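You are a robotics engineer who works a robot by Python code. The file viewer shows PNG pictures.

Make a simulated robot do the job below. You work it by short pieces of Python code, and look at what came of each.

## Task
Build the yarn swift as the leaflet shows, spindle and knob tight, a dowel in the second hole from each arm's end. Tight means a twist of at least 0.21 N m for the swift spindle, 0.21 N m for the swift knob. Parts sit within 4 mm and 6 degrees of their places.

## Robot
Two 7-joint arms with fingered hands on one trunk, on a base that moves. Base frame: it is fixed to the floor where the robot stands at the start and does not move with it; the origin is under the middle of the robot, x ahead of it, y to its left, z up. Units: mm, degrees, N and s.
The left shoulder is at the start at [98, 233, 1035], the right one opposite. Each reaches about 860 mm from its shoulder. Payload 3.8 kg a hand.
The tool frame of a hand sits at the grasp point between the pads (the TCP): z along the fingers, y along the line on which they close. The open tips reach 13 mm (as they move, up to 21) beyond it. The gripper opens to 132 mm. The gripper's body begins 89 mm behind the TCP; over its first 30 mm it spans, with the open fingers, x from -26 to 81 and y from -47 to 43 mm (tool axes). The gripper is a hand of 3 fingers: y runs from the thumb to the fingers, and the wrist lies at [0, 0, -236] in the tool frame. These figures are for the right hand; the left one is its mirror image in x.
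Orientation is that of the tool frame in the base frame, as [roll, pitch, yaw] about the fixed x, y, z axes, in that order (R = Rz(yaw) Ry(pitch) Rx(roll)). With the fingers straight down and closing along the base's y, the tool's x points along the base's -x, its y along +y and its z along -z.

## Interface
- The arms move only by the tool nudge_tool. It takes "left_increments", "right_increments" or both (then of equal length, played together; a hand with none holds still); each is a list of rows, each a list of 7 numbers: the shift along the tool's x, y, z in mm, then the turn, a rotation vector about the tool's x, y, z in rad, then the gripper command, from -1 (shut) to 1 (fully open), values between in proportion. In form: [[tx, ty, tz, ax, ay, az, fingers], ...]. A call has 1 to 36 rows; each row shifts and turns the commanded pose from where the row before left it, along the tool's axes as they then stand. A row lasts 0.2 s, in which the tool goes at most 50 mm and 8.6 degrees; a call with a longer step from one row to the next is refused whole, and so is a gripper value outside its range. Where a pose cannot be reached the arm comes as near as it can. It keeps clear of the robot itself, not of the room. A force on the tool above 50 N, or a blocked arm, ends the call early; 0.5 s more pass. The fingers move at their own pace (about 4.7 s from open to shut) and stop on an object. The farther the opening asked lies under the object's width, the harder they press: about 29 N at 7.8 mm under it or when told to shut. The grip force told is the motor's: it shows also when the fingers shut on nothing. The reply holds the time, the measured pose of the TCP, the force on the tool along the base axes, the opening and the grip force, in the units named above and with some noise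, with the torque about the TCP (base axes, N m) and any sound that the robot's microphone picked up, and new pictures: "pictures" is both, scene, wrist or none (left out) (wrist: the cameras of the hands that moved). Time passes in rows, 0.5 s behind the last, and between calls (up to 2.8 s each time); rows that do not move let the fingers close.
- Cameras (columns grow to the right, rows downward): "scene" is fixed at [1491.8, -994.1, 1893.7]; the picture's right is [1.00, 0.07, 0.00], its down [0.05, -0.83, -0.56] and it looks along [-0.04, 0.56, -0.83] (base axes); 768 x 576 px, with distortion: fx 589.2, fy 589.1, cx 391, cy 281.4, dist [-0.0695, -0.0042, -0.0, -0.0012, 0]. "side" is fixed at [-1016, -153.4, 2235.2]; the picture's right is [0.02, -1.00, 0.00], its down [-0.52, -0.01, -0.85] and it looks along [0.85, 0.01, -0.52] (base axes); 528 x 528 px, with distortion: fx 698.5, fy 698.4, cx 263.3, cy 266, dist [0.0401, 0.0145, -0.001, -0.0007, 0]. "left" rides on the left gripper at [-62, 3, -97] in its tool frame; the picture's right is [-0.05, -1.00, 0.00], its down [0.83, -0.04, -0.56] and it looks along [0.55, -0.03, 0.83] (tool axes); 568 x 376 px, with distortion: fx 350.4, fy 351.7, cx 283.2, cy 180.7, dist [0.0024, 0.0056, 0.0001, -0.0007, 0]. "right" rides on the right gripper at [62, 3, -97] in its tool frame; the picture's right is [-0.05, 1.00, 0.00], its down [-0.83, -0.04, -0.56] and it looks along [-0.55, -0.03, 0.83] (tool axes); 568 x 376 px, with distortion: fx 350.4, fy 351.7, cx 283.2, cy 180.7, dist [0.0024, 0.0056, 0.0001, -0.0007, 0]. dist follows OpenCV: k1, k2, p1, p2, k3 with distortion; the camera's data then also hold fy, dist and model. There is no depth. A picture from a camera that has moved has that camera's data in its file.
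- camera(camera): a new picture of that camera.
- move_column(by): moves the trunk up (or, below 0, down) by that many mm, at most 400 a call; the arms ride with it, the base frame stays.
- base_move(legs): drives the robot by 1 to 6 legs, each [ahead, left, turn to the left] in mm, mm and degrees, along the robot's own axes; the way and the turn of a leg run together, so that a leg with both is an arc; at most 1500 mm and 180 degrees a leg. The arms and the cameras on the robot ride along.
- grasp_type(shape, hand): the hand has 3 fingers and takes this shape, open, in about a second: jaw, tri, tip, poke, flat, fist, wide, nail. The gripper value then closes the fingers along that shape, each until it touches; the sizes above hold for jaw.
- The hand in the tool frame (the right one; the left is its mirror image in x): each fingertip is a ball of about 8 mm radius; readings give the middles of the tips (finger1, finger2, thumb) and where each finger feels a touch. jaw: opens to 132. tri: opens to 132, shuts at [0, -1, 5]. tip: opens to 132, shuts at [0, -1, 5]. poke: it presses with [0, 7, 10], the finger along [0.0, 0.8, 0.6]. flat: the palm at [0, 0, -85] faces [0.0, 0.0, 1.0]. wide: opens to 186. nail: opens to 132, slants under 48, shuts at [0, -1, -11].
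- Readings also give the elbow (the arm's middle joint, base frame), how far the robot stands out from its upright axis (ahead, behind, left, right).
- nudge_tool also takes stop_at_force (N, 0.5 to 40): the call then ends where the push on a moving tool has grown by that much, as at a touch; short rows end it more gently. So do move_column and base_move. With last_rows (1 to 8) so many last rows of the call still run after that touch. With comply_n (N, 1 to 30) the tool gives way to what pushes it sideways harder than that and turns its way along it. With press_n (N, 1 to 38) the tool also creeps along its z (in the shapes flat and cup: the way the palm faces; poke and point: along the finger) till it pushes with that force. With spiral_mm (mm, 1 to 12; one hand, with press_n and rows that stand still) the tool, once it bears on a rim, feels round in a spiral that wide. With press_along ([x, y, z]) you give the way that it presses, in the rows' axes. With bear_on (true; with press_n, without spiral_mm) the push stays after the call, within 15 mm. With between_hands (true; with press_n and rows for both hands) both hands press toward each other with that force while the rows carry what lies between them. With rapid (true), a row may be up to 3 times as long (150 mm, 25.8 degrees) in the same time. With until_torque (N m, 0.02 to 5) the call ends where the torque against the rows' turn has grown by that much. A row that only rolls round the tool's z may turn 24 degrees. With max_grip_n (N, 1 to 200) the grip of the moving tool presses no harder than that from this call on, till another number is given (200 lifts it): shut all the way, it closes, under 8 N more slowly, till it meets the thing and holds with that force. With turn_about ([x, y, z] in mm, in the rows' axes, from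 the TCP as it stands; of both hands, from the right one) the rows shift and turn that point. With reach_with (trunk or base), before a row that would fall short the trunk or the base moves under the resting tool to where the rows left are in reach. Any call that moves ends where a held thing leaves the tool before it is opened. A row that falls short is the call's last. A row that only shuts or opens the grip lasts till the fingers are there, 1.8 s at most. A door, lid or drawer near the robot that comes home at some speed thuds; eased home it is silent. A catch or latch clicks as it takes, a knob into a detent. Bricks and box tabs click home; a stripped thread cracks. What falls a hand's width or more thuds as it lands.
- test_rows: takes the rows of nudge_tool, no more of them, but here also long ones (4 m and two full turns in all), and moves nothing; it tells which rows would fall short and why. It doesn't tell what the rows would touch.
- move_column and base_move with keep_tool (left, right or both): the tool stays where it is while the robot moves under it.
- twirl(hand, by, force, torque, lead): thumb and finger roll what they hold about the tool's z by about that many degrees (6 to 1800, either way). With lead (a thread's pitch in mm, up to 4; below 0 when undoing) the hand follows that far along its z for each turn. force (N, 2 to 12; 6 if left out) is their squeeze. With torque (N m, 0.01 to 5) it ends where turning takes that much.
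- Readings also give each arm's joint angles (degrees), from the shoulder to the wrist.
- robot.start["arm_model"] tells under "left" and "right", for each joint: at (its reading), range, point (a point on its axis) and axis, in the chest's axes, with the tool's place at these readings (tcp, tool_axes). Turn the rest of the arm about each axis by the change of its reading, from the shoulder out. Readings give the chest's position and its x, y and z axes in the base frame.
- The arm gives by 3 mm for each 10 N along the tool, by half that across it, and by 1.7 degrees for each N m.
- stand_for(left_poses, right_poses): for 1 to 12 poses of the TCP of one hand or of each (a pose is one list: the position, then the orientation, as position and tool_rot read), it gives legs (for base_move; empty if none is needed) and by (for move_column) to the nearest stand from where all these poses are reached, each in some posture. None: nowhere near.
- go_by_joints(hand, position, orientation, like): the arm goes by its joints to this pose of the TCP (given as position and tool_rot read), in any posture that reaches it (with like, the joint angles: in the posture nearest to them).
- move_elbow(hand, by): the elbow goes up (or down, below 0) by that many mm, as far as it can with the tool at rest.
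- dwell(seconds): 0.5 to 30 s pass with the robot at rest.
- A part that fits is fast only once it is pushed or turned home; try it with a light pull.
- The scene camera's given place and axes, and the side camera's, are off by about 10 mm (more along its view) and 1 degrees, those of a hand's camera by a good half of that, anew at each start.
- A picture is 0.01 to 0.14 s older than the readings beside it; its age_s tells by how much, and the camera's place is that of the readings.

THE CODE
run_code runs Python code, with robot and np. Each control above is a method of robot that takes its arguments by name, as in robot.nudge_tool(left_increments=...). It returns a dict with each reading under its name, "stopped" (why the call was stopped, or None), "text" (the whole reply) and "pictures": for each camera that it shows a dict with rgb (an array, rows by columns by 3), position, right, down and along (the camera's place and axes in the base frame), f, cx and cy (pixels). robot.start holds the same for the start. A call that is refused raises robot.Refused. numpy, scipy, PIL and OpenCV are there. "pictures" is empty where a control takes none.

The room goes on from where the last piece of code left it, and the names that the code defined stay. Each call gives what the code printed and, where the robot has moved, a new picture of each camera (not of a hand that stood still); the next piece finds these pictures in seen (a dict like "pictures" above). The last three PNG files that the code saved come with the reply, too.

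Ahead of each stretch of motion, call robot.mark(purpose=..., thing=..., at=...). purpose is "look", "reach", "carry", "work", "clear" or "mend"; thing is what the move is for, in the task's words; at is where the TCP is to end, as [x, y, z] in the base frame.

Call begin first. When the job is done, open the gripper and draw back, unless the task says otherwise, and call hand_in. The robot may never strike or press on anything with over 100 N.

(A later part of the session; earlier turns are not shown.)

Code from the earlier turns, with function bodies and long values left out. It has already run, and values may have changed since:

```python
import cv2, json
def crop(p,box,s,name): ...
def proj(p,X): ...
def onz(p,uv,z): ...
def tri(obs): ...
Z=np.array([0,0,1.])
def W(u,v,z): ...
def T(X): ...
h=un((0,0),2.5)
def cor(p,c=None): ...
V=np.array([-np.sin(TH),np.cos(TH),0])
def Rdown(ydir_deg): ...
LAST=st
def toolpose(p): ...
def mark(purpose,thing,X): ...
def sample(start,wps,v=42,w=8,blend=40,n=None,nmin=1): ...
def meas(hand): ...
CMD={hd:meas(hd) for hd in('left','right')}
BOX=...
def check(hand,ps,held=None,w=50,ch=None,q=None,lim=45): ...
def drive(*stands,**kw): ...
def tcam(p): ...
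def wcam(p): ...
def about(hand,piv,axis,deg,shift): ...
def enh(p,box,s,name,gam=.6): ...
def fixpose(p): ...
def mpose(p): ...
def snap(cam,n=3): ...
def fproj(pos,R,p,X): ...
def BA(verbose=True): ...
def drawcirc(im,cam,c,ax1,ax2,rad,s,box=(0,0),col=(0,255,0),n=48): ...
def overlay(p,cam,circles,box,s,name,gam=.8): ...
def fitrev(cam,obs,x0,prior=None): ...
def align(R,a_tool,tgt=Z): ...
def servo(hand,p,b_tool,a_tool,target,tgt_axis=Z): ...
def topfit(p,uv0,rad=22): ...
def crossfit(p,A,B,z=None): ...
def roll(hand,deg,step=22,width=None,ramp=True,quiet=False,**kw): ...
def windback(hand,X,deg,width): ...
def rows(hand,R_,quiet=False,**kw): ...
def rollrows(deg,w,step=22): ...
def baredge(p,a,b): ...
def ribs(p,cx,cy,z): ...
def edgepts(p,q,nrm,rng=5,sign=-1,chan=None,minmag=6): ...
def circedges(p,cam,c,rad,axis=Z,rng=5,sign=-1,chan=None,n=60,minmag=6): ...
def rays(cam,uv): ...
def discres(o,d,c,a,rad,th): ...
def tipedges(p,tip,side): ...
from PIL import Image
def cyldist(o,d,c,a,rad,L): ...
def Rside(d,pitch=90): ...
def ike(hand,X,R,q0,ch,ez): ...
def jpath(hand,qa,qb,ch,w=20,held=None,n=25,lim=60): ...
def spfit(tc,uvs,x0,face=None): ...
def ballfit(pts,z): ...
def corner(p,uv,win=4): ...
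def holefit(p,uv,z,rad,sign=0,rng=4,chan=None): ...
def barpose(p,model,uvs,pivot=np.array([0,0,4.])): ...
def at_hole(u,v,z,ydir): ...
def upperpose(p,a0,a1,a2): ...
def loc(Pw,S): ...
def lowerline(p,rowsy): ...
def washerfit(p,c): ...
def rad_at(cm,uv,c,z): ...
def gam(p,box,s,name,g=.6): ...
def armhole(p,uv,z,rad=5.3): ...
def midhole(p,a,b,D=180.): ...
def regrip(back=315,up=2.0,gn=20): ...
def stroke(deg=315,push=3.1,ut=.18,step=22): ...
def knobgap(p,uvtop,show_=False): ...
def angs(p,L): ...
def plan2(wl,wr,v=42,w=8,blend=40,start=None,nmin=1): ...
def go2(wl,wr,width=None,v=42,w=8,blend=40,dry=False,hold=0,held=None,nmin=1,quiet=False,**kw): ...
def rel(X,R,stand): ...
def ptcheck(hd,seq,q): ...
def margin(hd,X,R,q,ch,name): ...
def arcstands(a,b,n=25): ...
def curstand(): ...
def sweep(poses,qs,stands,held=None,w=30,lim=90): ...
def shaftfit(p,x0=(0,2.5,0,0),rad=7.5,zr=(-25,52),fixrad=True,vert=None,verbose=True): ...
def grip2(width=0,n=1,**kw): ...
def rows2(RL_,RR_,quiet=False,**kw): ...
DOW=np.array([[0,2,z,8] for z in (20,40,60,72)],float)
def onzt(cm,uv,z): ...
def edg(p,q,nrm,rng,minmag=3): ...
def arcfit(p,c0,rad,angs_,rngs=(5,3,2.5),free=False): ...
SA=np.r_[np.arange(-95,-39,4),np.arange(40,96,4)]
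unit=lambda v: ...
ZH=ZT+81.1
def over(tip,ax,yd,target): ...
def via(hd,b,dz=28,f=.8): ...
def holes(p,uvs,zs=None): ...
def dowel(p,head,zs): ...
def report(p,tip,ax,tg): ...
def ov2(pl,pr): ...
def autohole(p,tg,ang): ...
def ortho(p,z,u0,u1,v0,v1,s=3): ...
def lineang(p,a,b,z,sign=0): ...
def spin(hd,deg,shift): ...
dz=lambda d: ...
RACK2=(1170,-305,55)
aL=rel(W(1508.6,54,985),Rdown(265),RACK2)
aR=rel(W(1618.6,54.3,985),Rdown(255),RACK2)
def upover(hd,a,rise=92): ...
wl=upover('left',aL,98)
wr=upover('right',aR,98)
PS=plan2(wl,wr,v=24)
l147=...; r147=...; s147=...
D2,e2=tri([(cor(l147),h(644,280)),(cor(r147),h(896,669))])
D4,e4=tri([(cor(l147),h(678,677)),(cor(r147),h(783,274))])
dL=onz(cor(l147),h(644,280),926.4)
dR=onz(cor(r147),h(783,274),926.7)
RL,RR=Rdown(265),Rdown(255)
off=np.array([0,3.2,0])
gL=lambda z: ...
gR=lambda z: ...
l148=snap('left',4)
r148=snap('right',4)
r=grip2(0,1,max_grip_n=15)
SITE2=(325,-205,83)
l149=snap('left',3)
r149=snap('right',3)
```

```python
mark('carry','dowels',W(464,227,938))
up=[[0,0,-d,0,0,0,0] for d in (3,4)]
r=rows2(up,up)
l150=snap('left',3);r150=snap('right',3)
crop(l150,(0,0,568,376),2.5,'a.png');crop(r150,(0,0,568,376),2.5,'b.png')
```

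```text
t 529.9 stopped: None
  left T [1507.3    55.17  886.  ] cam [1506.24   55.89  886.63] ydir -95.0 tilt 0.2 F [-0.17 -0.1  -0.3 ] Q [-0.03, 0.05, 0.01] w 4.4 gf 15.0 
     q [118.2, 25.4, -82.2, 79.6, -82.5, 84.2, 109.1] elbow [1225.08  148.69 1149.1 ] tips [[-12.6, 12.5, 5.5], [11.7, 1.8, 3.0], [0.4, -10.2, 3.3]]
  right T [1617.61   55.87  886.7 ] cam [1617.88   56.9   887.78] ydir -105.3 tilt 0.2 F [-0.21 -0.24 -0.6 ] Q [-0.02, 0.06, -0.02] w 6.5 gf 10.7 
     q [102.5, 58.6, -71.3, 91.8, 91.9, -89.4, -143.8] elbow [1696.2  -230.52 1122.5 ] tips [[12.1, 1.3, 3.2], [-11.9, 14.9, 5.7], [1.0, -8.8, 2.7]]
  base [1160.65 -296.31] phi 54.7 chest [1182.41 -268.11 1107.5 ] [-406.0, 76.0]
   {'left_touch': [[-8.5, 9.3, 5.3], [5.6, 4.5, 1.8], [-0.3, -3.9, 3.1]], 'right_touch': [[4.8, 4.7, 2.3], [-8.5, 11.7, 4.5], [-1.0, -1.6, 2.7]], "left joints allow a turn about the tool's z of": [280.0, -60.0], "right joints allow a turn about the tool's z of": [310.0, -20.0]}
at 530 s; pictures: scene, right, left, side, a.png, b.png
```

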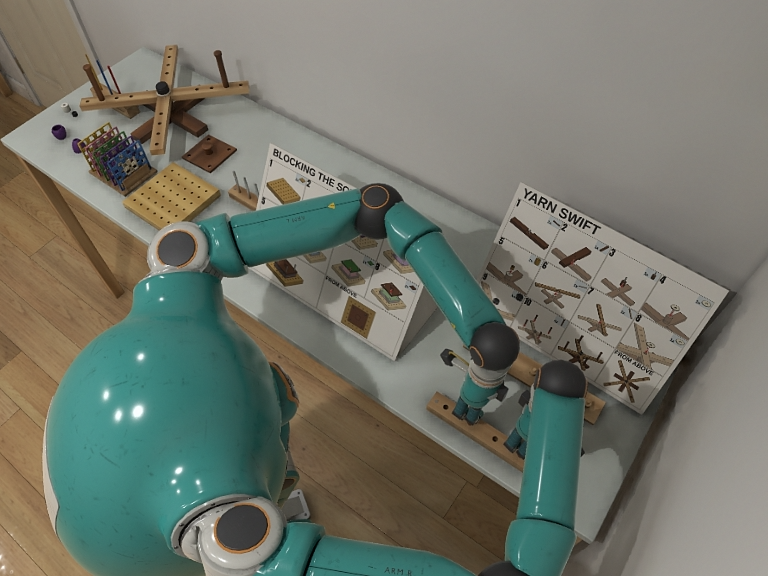

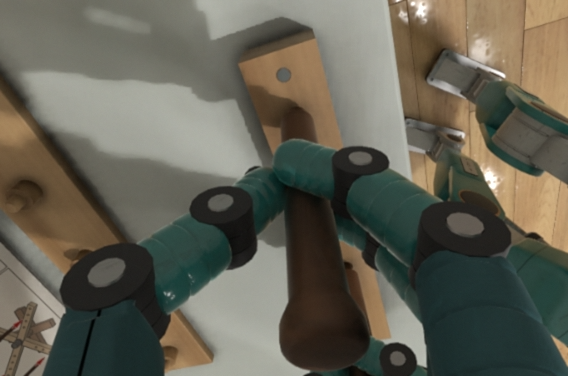

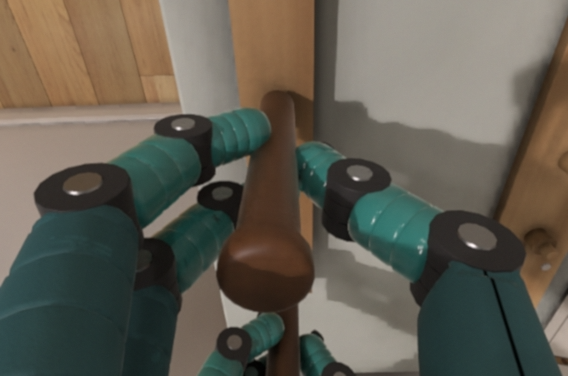

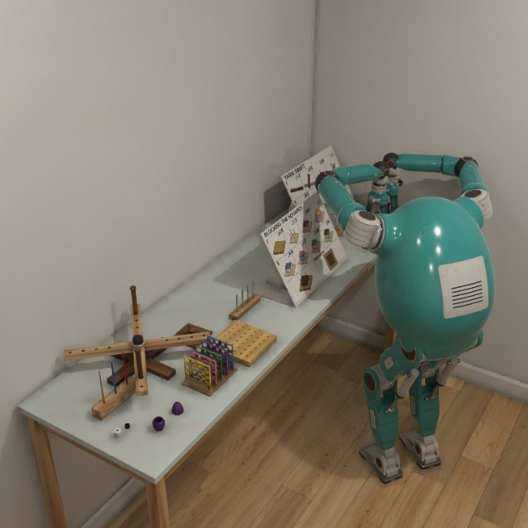

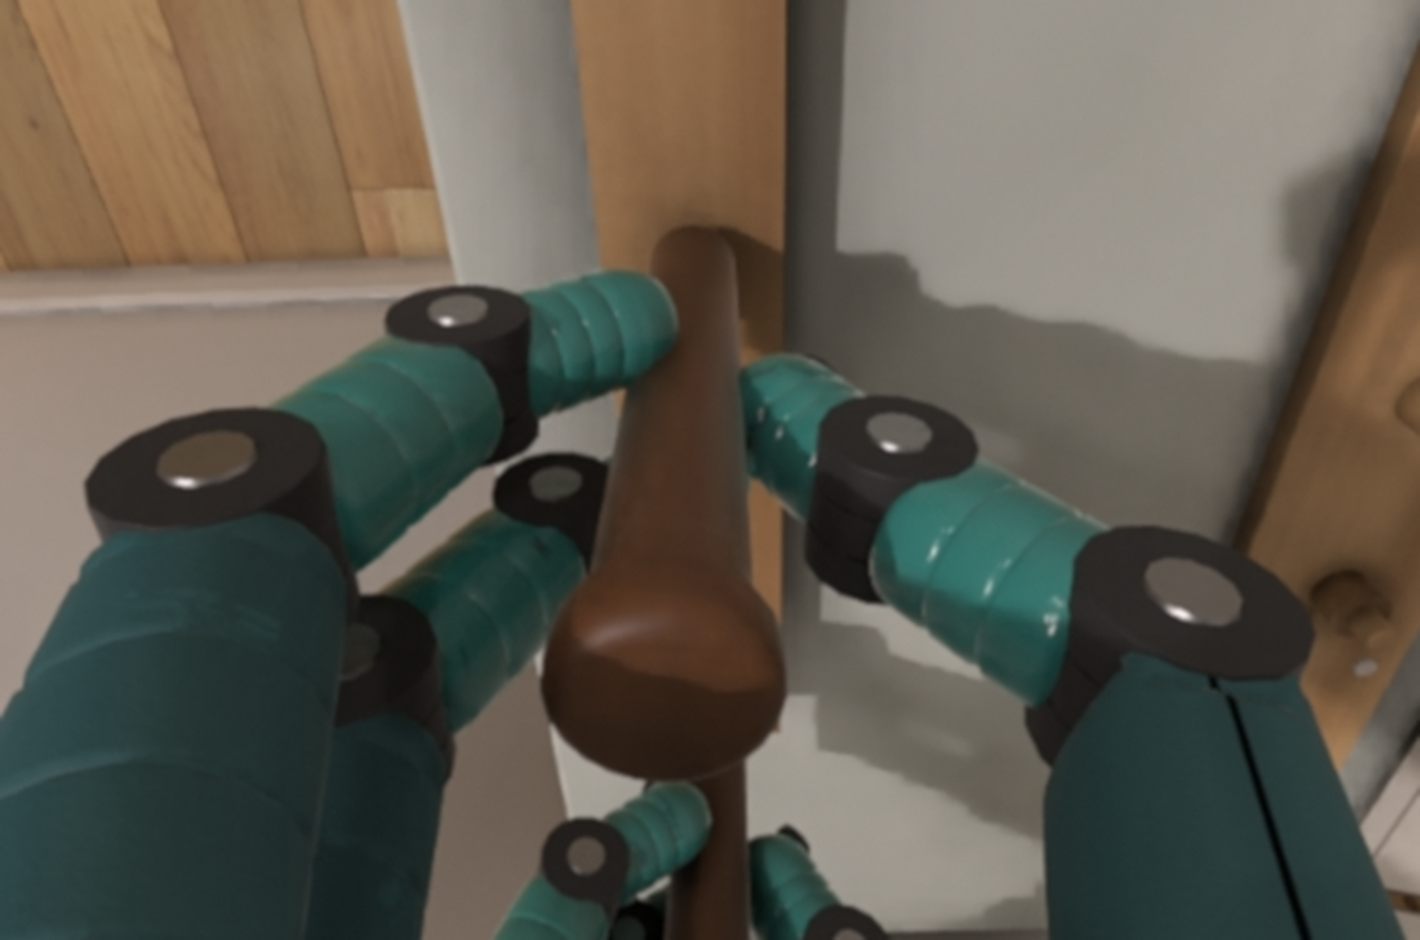

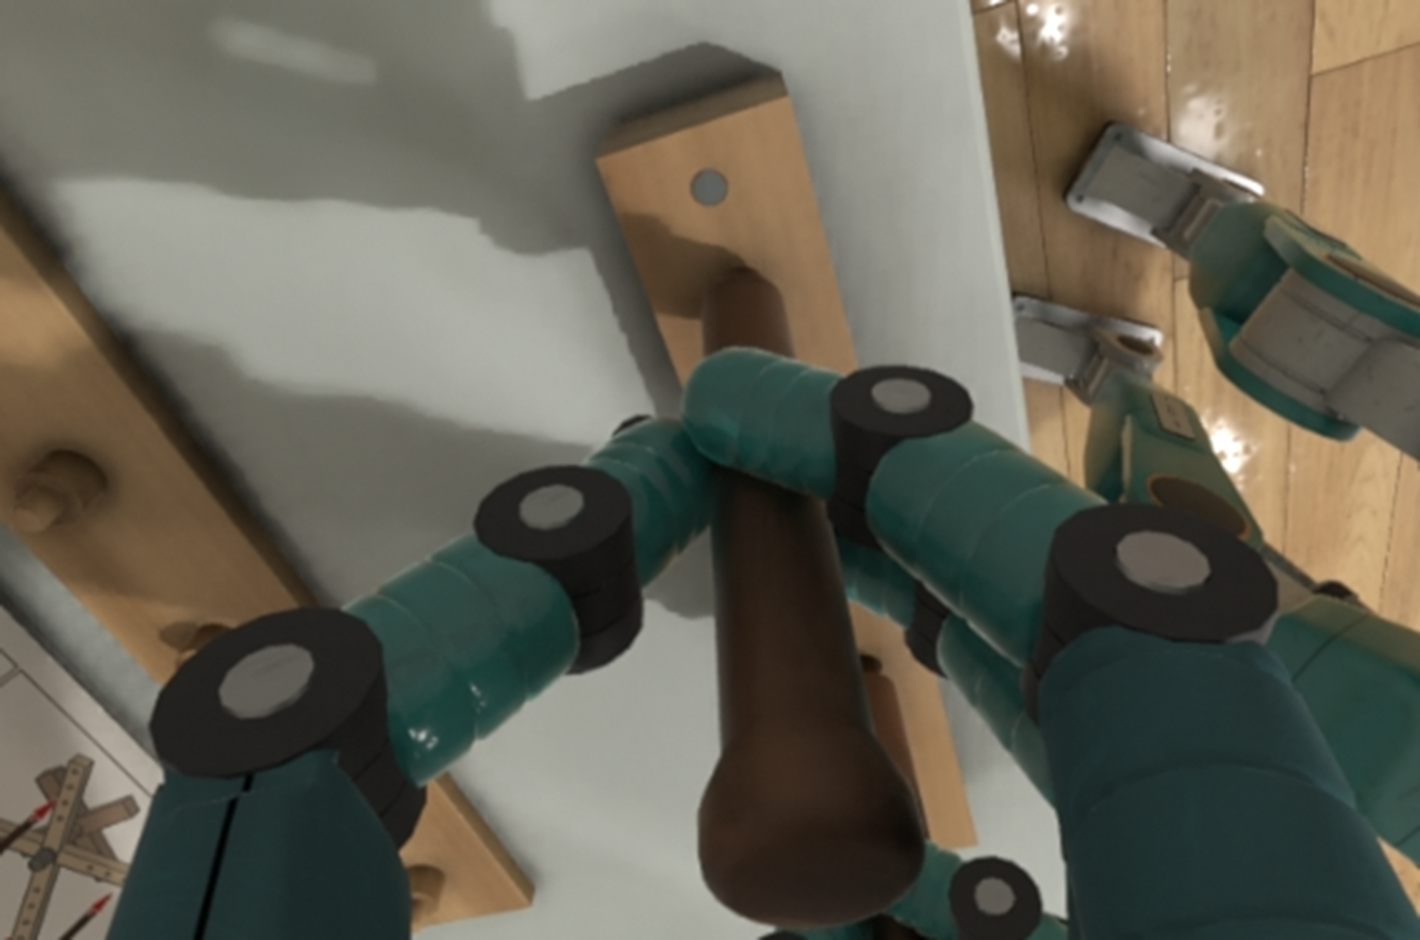

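```python
up=[[0,0,-d,0,0,0,0] for d in (5,8,10,20,30,30,20,8)]
r=rows2(up,up)
l151=snap('left',4);r151=snap('right',4)
crop(l151,(0,0,568,376),2.5,'a.png');crop(r151,(0,0,568,376),2.5,'b.png')
sweep({hd:meas(hd) for hd in CMD},{hd:LAST[hd+'_joint angles'] for hd in CMD},[(430,-305,55),SITE2],held=DOW,w=8)
```

```text
t 531.9 stopped: None
  left T [1506.79   56.61 1018.5 ] cam [1507.78   54.36 1019.46] ydir -95.0 tilt 0.2 F [ 0.46 -0.19  0.3 ] Q [-0.04, 0.01, 0.0] w 3.6 gf 15.1 
     q [129.1, 27.3, -75.4, 73.9, -73.8, 95.9, 106.0] elbow [1222.55  134.9  1217.5 ] tips [[-12.6, 12.5, 5.5], [11.4, 0.9, 4.0], [0.4, -10.2, 3.3]]
  right T [1616.19   53.96 1016.2 ] cam [1617.46   54.83 1017.82] ydir -105.3 tilt 0.2 F [ 0.24 -0.79 -0.1 ] Q [-0.01, -0.01, 0.0] w 4.7 gf 10.6 
     q [114.6, 59.8, -66.7, 86.8, 100.4, -102.3, -145.3] elbow [1682.93 -227.9  1184.1 ] tips [[12.2, 4.0, 4.2], [-11.9, 14.9, 5.7], [1.0, -8.8, 2.7]]
  base [1160.65 -296.31] phi 54.7 chest [1182.67 -267.95 1107.2 ] [-406.0, 76.0]
   {'left_touch': [[-7.7, 9.3, 4.4], [5.4, 2.8, 3.0], [-1.3, -4.0, 3.3]], 'right_touch': [[4.8, 4.6, 3.2], [-8.1, 11.4, 4.4], [-1.3, -1.6, 4.6]], "left joints allow a turn about the tool's z of": [280.0, -70.0], "right joints allow a turn about the tool's z of": [320.0, -20.0]}
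left e 0.0 [((84, 46), ('held', 'squares')), ((86, 7), ('held', 'leafB'))]
right e 0.0 [((45, 39), ('held', 'rods')), ((64, 29), ('held', 'leafB')), ((73, 30), ('hand', 'leafB')), ((77, 0), ('arm', 'wallR'))]
base v max -205
at 532 s; pictures: scene, right, left, side, a.png, b.png
```

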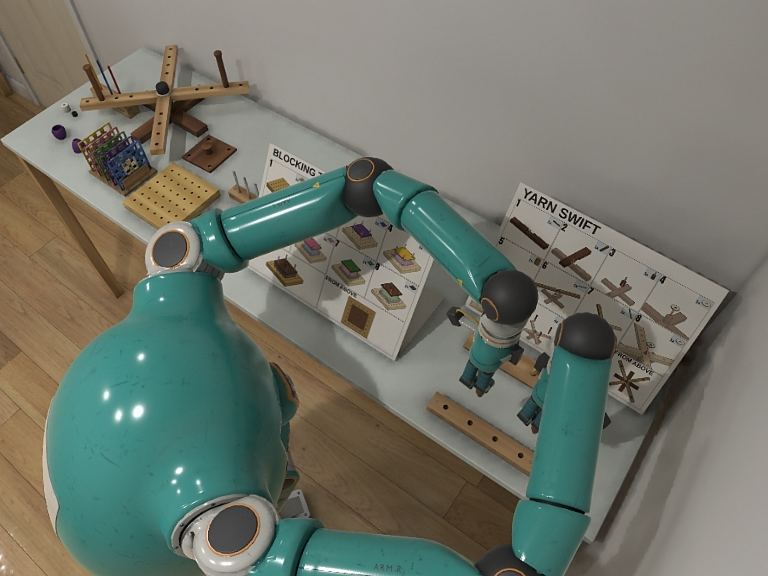

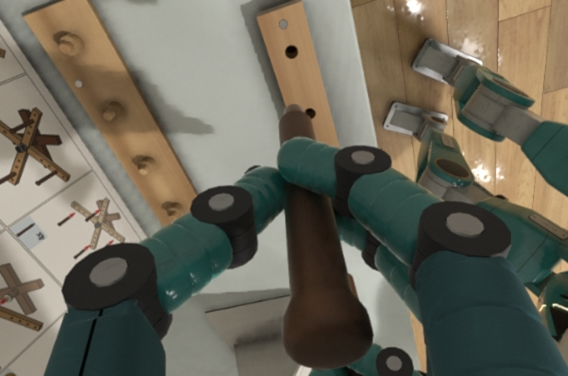

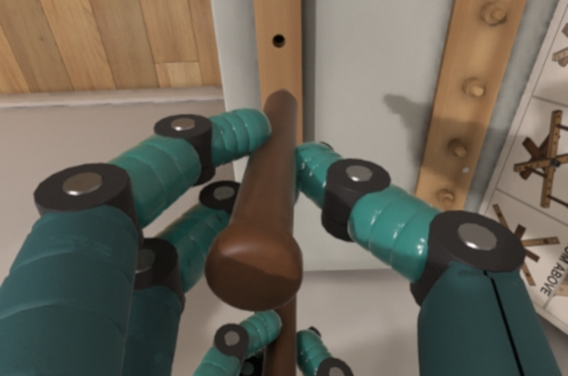

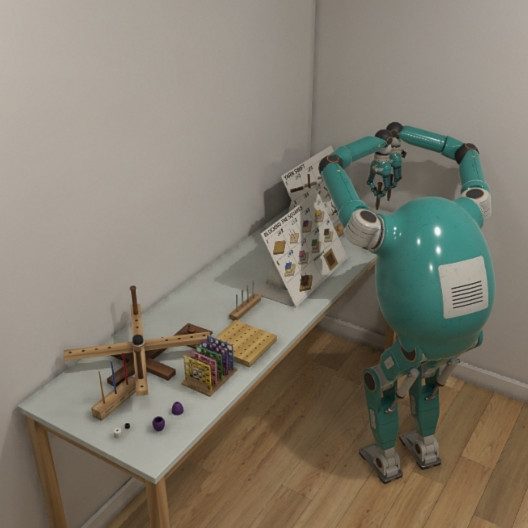

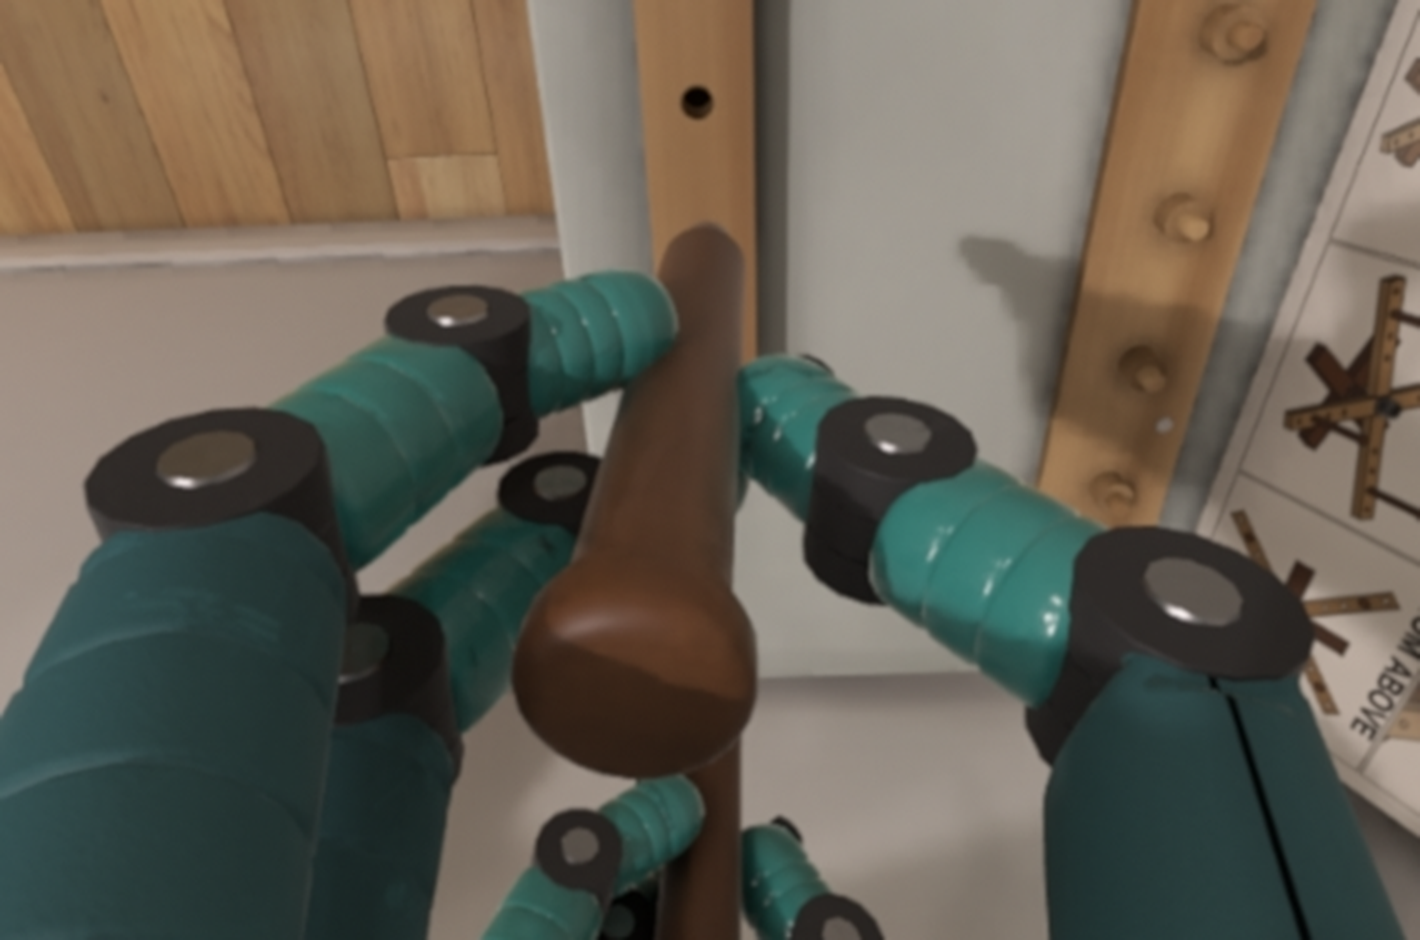

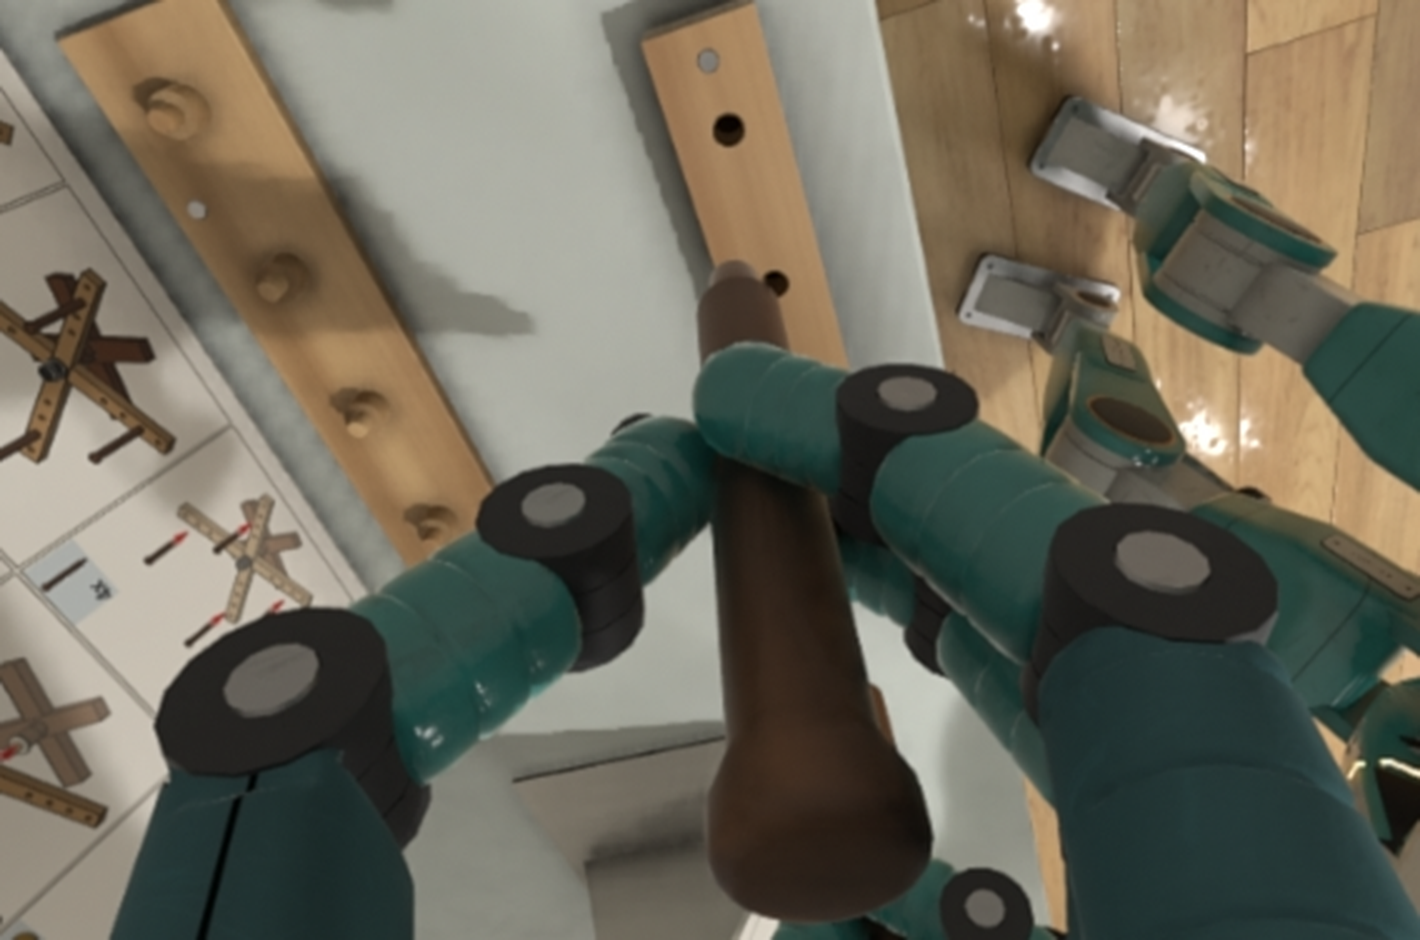

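```python
r=drive((430,-305,55),SITE2)
l152=snap('left',4);r152=snap('right',4)
crop(l152,(0,0,568,376),2.5,'a.png');crop(r152,(0,0,568,376),2.5,'b.png')
```

```text
t 539.3 stopped: None
  left T [ 478.73  269.64 1018.4 ] cam [ 477.68  269.93 1018.81] ydir -67.7 tilt 0.1 F [-0.09  0.53  0.1 ] Q [-0.01, 0.02, -0.01] w 3.8 gf 15.2 
     q [129.0, 27.3, -75.4, 73.9, -73.8, 95.7, 105.9] elbow [ 188.51  208.83 1217.9 ] tips [[-12.6, 12.5, 5.5], [11.4, 0.9, 4.0], [0.4, -10.2, 3.3]]
  right T [ 576.01  319.59 1016.6 ] cam [ 577.55  318.72 1017.78] ydir -77.8 tilt 0.1 F [ 0.16 -0.26 -0.3 ] Q [0.01, -0.01, 0.01] w 4.9 gf 10.3 
     q [114.6, 59.7, -66.8, 86.7, 100.3, -102.3, -145.4] elbow [ 766.11   99.45 1184.7 ] tips [[12.2, 4.0, 4.2], [-11.9, 14.9, 5.7], [1.0, -8.8, 2.7]]
  base [ 332.73 -200.65] phi 82.2 chest [ 337.71 -167.28 1107.  ] [-406.0, 76.0]
   {'left_touch': [[-7.8, 8.6, 4.4], [6.2, 3.4, 3.2], [-0.9, -4.5, 2.7]], 'right_touch': [[4.6, 5.3, 4.0], [-7.7, 10.9, 3.6], [-2.4, -2.4, 4.1]]}
at 539 s; pictures: scene, right, left, side, a.png, b.png
```

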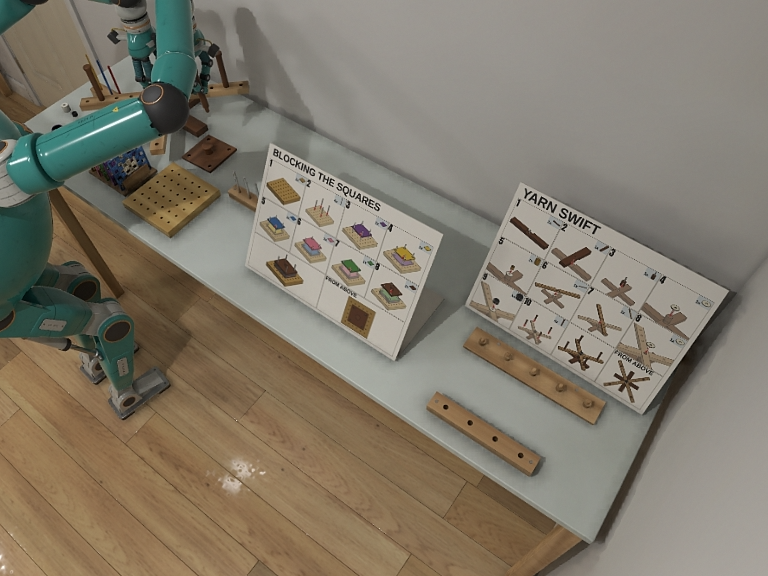

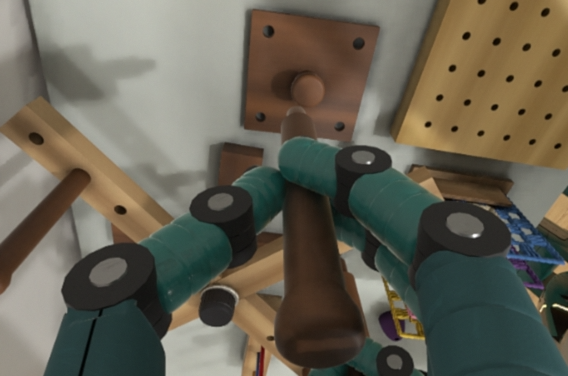

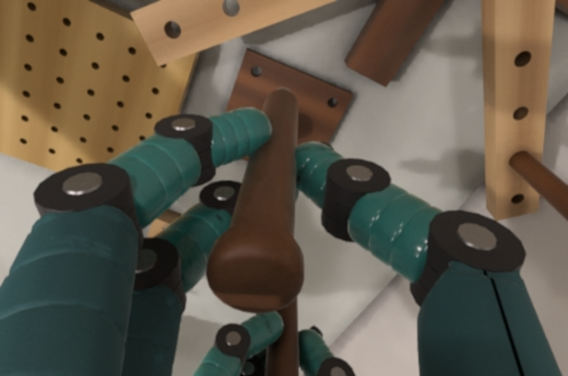

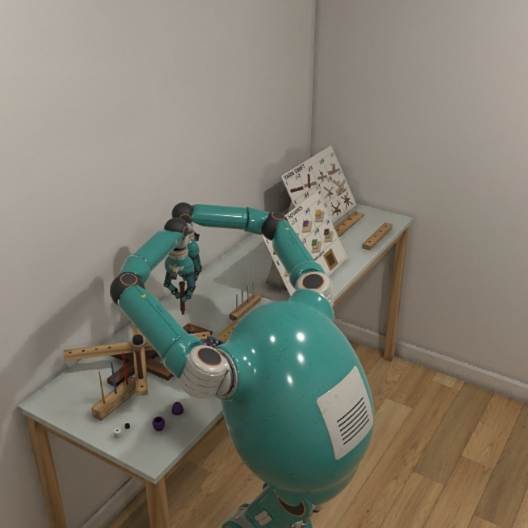

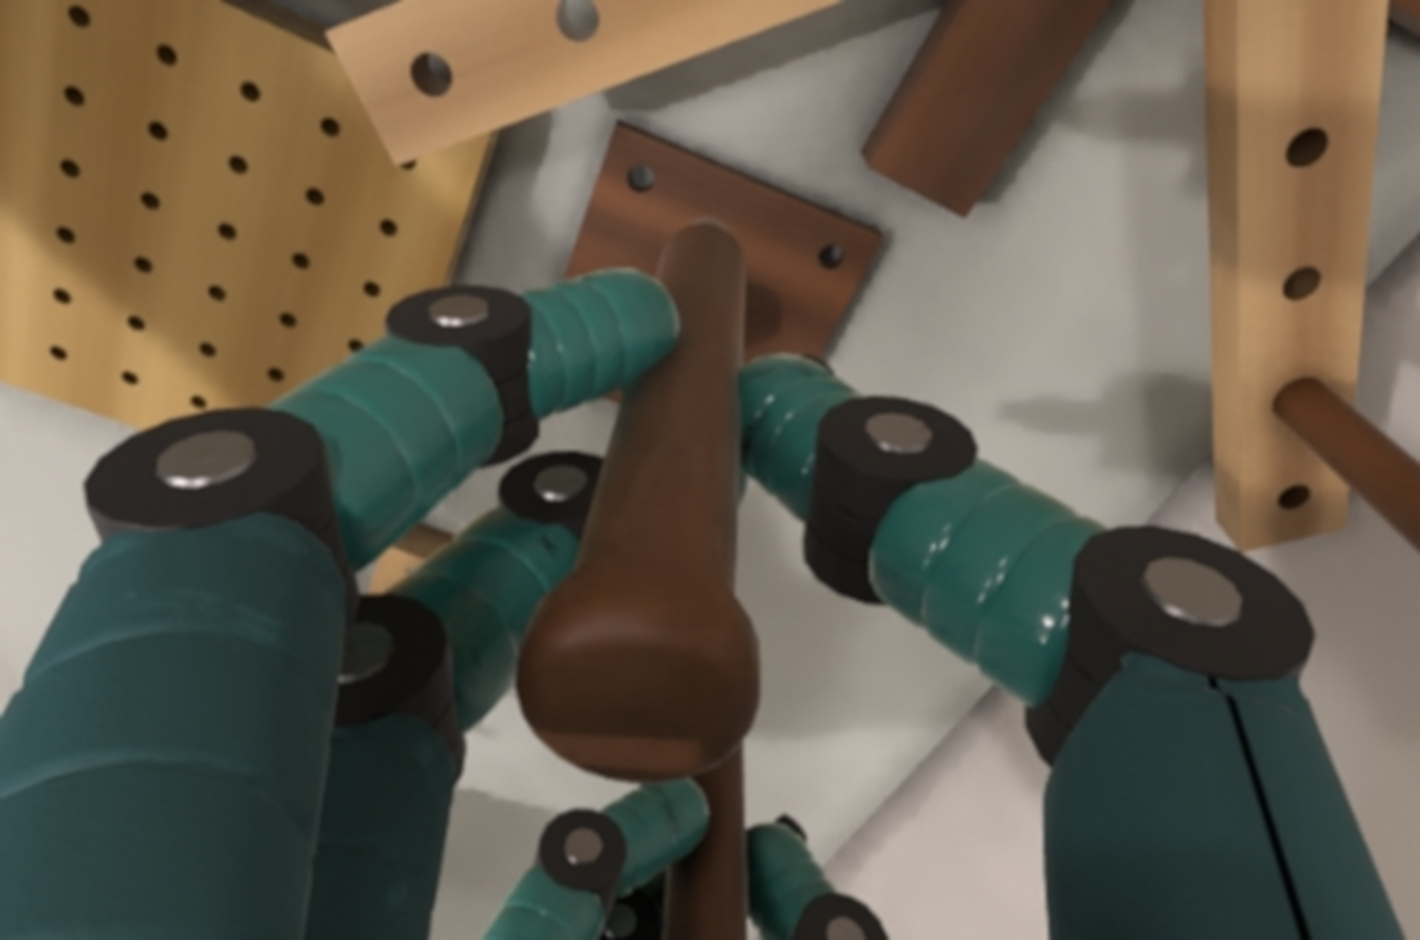

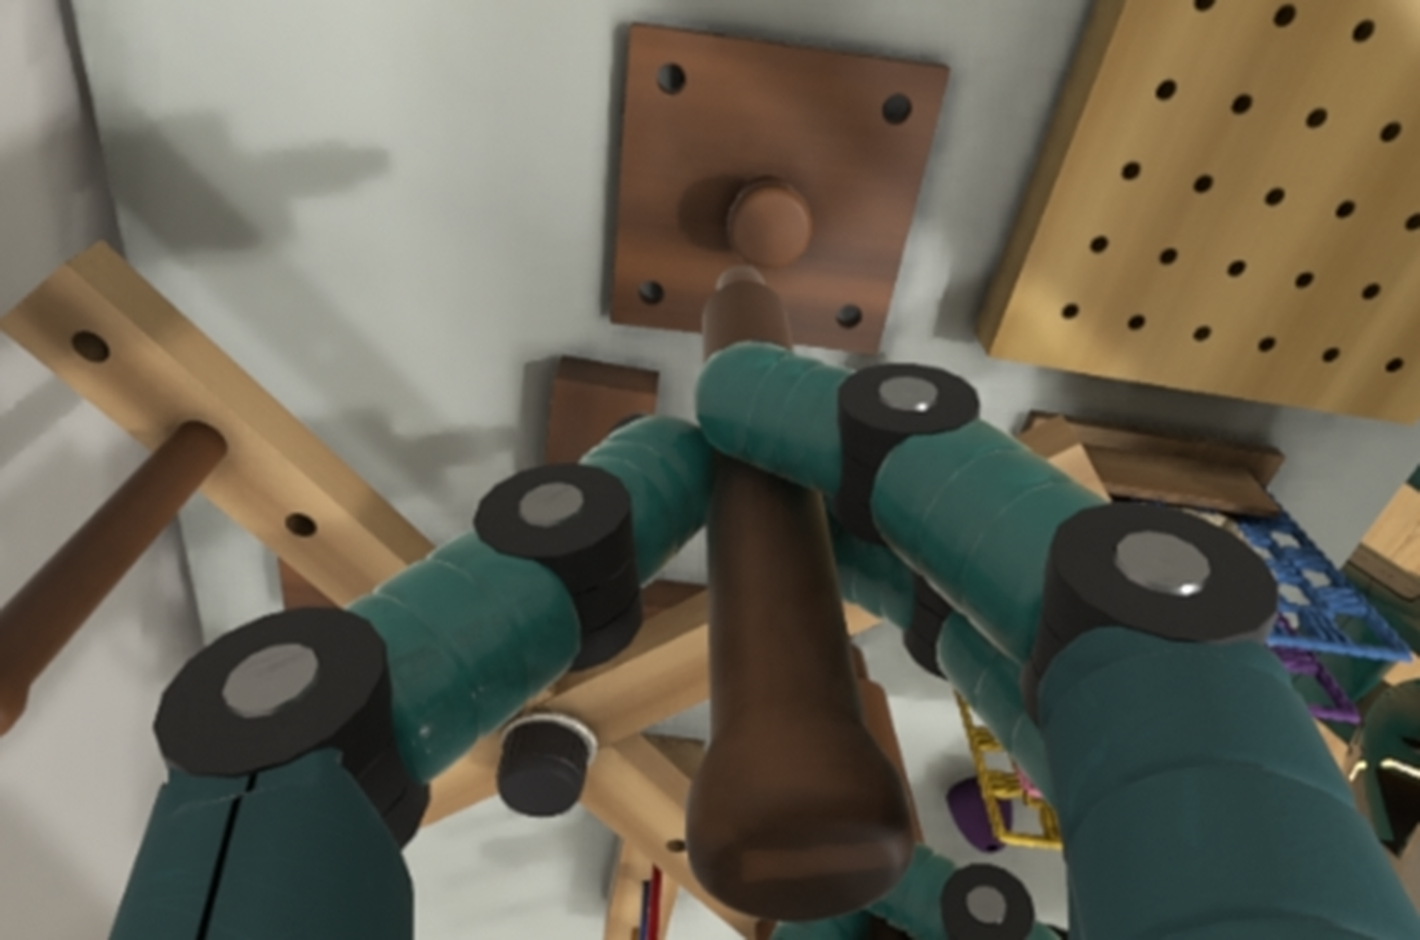

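```python
REF={}
for p,a in ((l148,(663.5,690)),(r148,(769,786))):
    sh=arcfit(p,[0,3.5,55.4],7.8,SA)[0];X,R=toolpose(p);REF[p['cam']]=onzt(tcam(p),h(*a),55.4-102.2)-(sh+102.2*(R.T@Z));print(sh,REF[p['cam']])
def dowel(p,head,zs=55.4,sh=None):
    sh=arcfit(p,[0,2.8,zs],7.8,SA) if sh is None else (np.array(sh),)
    hd_=onzt(tcam(p),h(*head),zs-102.2)-REF[p['cam']];ax=unit(hd_-sh[0]);tip=sh[0]-14.7*ax;print('  shoulder',sh,'head',hd_,'tip',tip,'tilt',np.degrees(ax[:2]));return tip,ax
dowel(l151,(635,668));dowel(r151,(820,823))
tipL,axL=dowel(l152,(638.5,670),sh=arcfit(l151,[0,2.8,55.4],7.8,SA)[0]+[0,-.2,0])
tipR,axR=dowel(r152,(799.5,821),sh=arcfit(r151,[0,2.8,55.4],7.8,SA)[0]+[-.6,1.1,0])
for a in ((432,73),(577,17),(1307,146),(1294,497)):
    c=T(onz(cor(l152),h(*a),ZH));print(c,np.hypot(c[0]-346.5,c[1]-349.6).round(1),np.degrees(np.arctan2(c[1]-349.6,c[0]-346.5)).round(1))
e_=np.array([np.cos(np.radians(133.5)),np.sin(np.radians(133.5))])*170
tL=W(346.5+e_[0],349.6+e_[1],ZH);tR=W(346.5-e_[0],349.6-e_[1],ZH)
bL=over(tipL,axL,311,tL+22*Z);bR=over(tipR,axR,305,tR+22*Z)
wl=[via('left',bL,30,.8),bL];wr=[via('right',bR,25,.75),bR]
go2(wl,wr,dry=True,held=DOW,v=34)
go2(wl+[(bL[0]-40*Z,None)],wr+[(bR[0]-40*Z,None)],dry=True,held=DOW)
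```

```text
[-0.51  4.67 55.4 ] [ 1.11  0.08 -0.  ]
[ 0.28  3.35 55.4 ] [-0.97  0.26 -0.  ]
  shoulder (array([ 0.14,  1.56, 55.4 ]), 7.8, 28, np.float64(0.03)) head [ -3.47   7.   -46.8 ] tip [ 0.66  0.78 70.07] tilt [-2.02  3.04]
  shoulder (array([-0.35,  2.85, 55.4 ]), 7.8, 21, np.float64(0.07)) head [ -5.21   8.18 -46.8 ] tip [ 0.35  2.08 70.06] tilt [-2.72  2.98]
  shoulder (array([ 0.14,  1.36, 55.4 ]),) head [ -3.23   6.69 -46.8 ] tip [ 0.63  0.6  70.07] tilt [-1.89  2.98]
  shoulder (array([-0.95,  3.95, 55.4 ]),) head [ -4.83   6.21 -46.8 ] tip [-0.39  3.62 70.09] tilt [-2.17  1.27]
[490.35 197.81 882.8 ] 209.1 -46.5
[462.89 226.6  882.8 ] 169.3 -46.6
[410.71 411.76 882.8 ] 89.4 44.1
[498.06 495.2  882.8 ] 210.2 43.9
ikerr 0.3 q [118.  43. -80.  42. -79.  99.  74.] elbow [  88.89  227.86 1175.34] [((15, 23), ('hand', 'wall')), ((17, 23), ('arm', 'wall')), ((28, 11), ('held', 'hub'))]
ikerr 0.2 q [ 112.   53.  -66.  106.  103.  -97. -143.] elbow [ 738.27  123.09 1165.62] []
12 min tcp gap 110.0 every row is in reach
ikerr 0.3 q [114.  43. -80.  45. -79.  95.  76.] elbow [  81.36  230.12 1155.97] [((15, 26), ('hand', 'wall')), ((16, 25), ('arm', 'wall')), ((28, 11), ('held', 'hub'))]
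ikerr 0.3 q [ 109.   52.  -68.  108.   99.  -94. -142.] elbow [ 741.26  124.2  1145.09] [((43, 14), ('hand', 'squares'))]
11 min tcp gap 110.0 every row is in reach
at 539 s; pictures: scene, side
```

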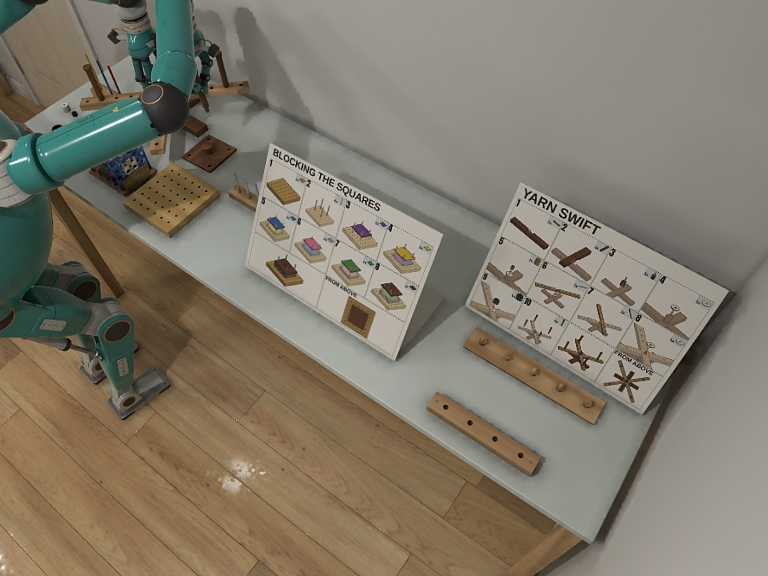

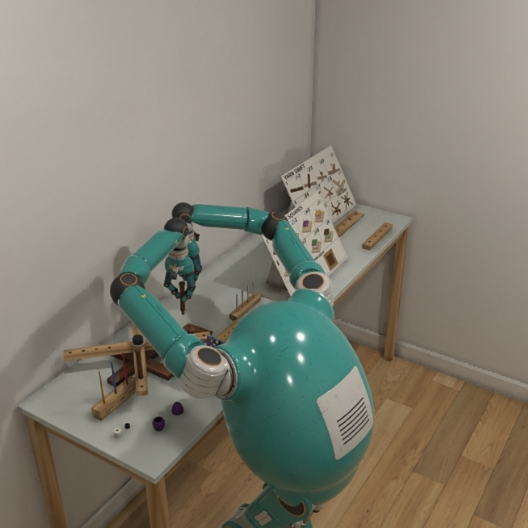

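```python
d152=snap('side',6);s152=snap('scene',6)
def stretch(p,box,s):
    a=np.array(Image.fromarray(p['rgb']).crop(box).resize(((box[2]-box[0])*s,(box[3]-box[1])*s),Image.LANCZOS)).astype(float);lo,hi=np.percentile(a,[1,99]);return np.clip((a-lo)/(hi-lo)*255,0,255).astype(np.uint8).copy()
ims=[]
for p,box in ((d152,(270,60,370,200)),(s152,(668,220,768,360))):
    im=stretch(p,box,6)
    for v_,col in ((530,(255,0,0)),(546,(0,255,0))):
        for z in np.arange(820,1600,25):
            q=(proj(cor(p),W(1815,v_,z))[0]-box[:2]+.5)*6;cv2.circle(im,(int(q[0]),int(q[1])),1,col,-1)
    ims.append(im)
Image.fromarray(np.hstack(ims)).save('a.png')
def over2(tip,ax,yd,target,lean):
    R=align(Rdown(yd),ax,unit(Z+np.radians(lean)*V));return target-R@tip,R
bL=over2(tipL,axL,311,tL+22*Z,-1.3)
wl=[via('left',bL,30,.8),bL]
go2(wl,wr,dry=True,held=DOW,v=32)
```

```text
ikerr 0.3 q [118.  45. -80.  47. -79.  97.  77.] elbow [  78.18  226.65 1176.67] [((19, 23), ('hand', 'wall')), ((23, 23), ('arm', 'wall')), ((28, 11), ('held', 'hub'))]
ikerr 0.2 q [ 112.   53.  -66.  106.  103.  -97. -143.] elbow [ 738.27  123.09 1165.62] []
13 min tcp gap 110.0 every row is in reach
at 539 s; pictures: scene, side, a.png
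```

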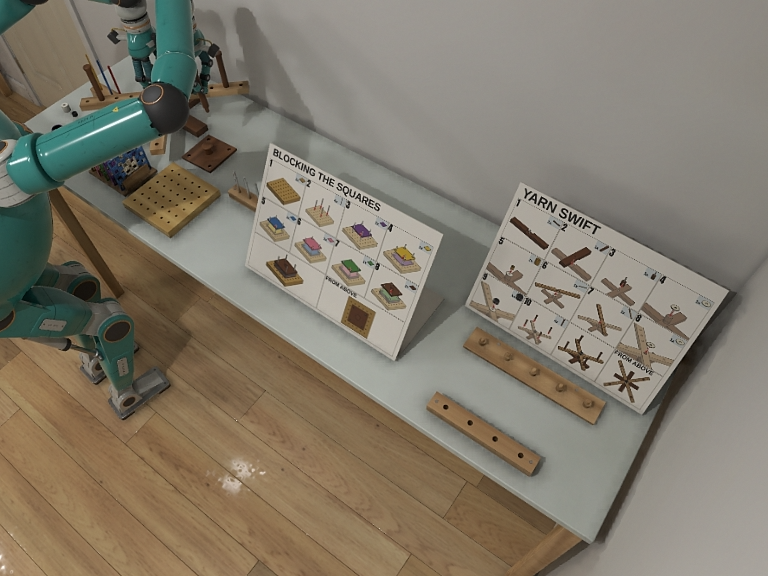

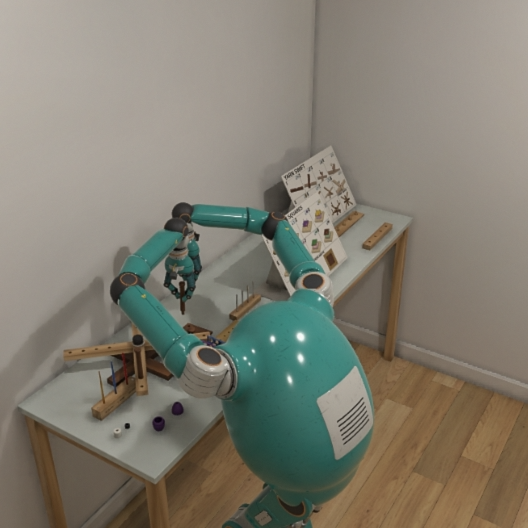

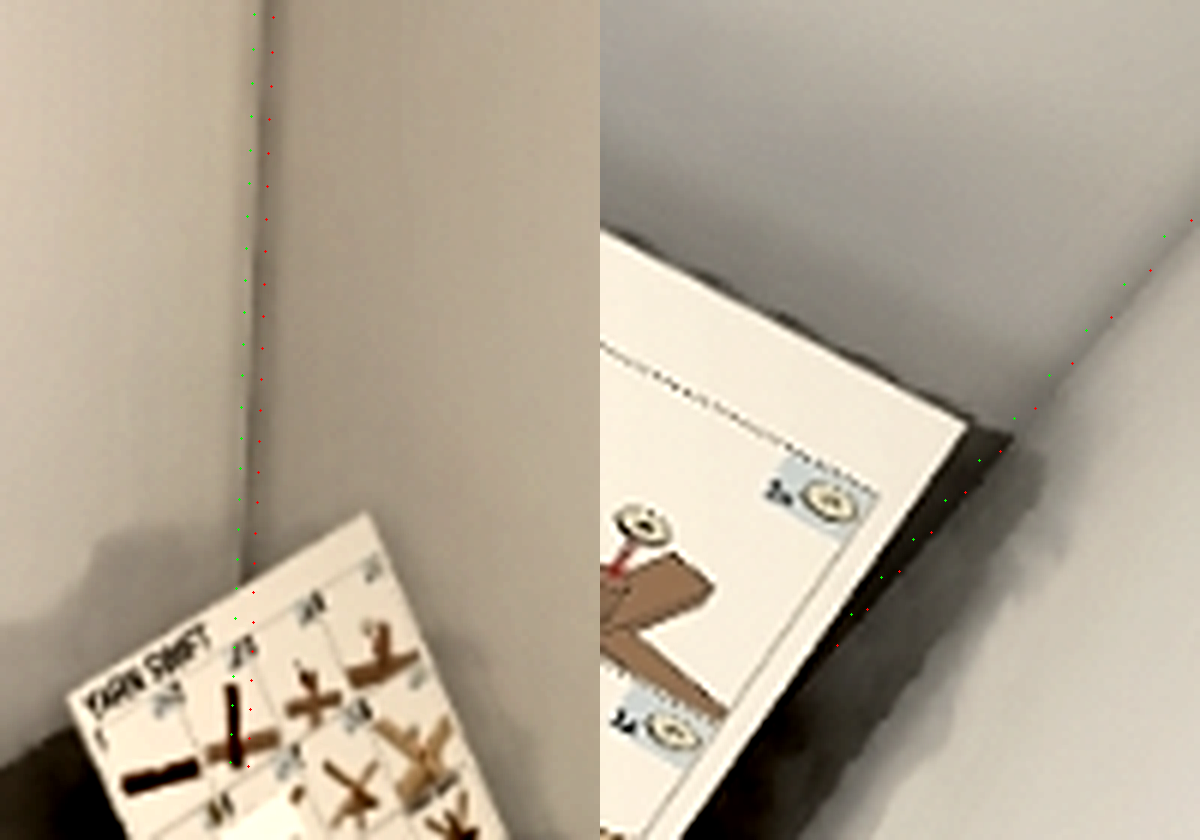

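```python
bL=over2(tipL,axL,320,tL+22*Z,-1.0)
wl=[via('left',bL,30,.8),bL]
check('left',sample(CMD['left'],wl,15,3),DOW,8)
mark('carry','dowels',bL[0]-38*Z)
r=go2(wl,wr,v=32,hold=1)
l153=snap('left',4);r153=snap('right',4)
crop(l153,(0,0,568,376),2.5,'a.png');crop(r153,(0,0,568,376),2.5,'b.png')
```

```text
ikerr 0.3 q [118.  45. -80.  46. -78.  97.  85.] elbow [  76.97  226.45 1177.06] [((19, 23), ('hand', 'wall')), ((23, 23), ('arm', 'wall')), ((28, 11), ('held', 'hub'))]
t 542.4 stopped: None
  left T [227.11 474.84 975.3 ] cam [226.62 474.12 973.09] ydir -39.9 tilt 2.6 F [ 0.07 -0.31  0.5 ] Q [0.01, -0.0, 0.0] w 3.8 gf 14.9 
     q [117.6, 45.0, -79.6, 46.2, -78.8, 97.1, 85.1] elbow [  77.14  225.37 1174.8 ] tips [[-12.6, 12.5, 5.5], [11.4, 0.9, 4.0], [0.4, -10.2, 3.3]]
  right T [463.15 231.97 973.8 ] cam [465.03 233.26 974.15] ydir -54.9 tilt 2.6 F [ 0.07 -0.31 -0.5 ] Q [-0.0, -0.01, -0.01] w 4.9 gf 10.5 
     q [112.1, 52.4, -65.5, 106.0, 102.7, -98.0, -142.6] elbow [ 738.77  123.84 1165.2 ] tips [[12.2, 4.0, 4.2], [-11.9, 14.9, 5.7], [1.0, -8.8, 2.7]]
  base [ 332.54 -200.53] phi 82.3 chest [ 338.   -167.57 1107.2 ] [-406.0, 76.0]
   {'left_touch': [[-7.4, 9.0, 5.0], [6.2, 2.8, 3.9], [-0.7, -4.1, 2.8]], 'right_touch': [[4.4, 5.0, 4.0], [-8.1, 10.6, 3.5], [-1.7, -3.1, 4.2]], "left joints allow a turn about the tool's z of": [250.0, -90.0], "right joints allow a turn about the tool's z of": [350.0, -30.0]}
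    left target [227.31 475.71 974.79] meas [226.86 474.48 974.2 ]
    right target [463.05 232.27 974.72] meas [464.09 232.62 973.97]
at 542 s; pictures: scene, right, left, side, a.png, b.png
```

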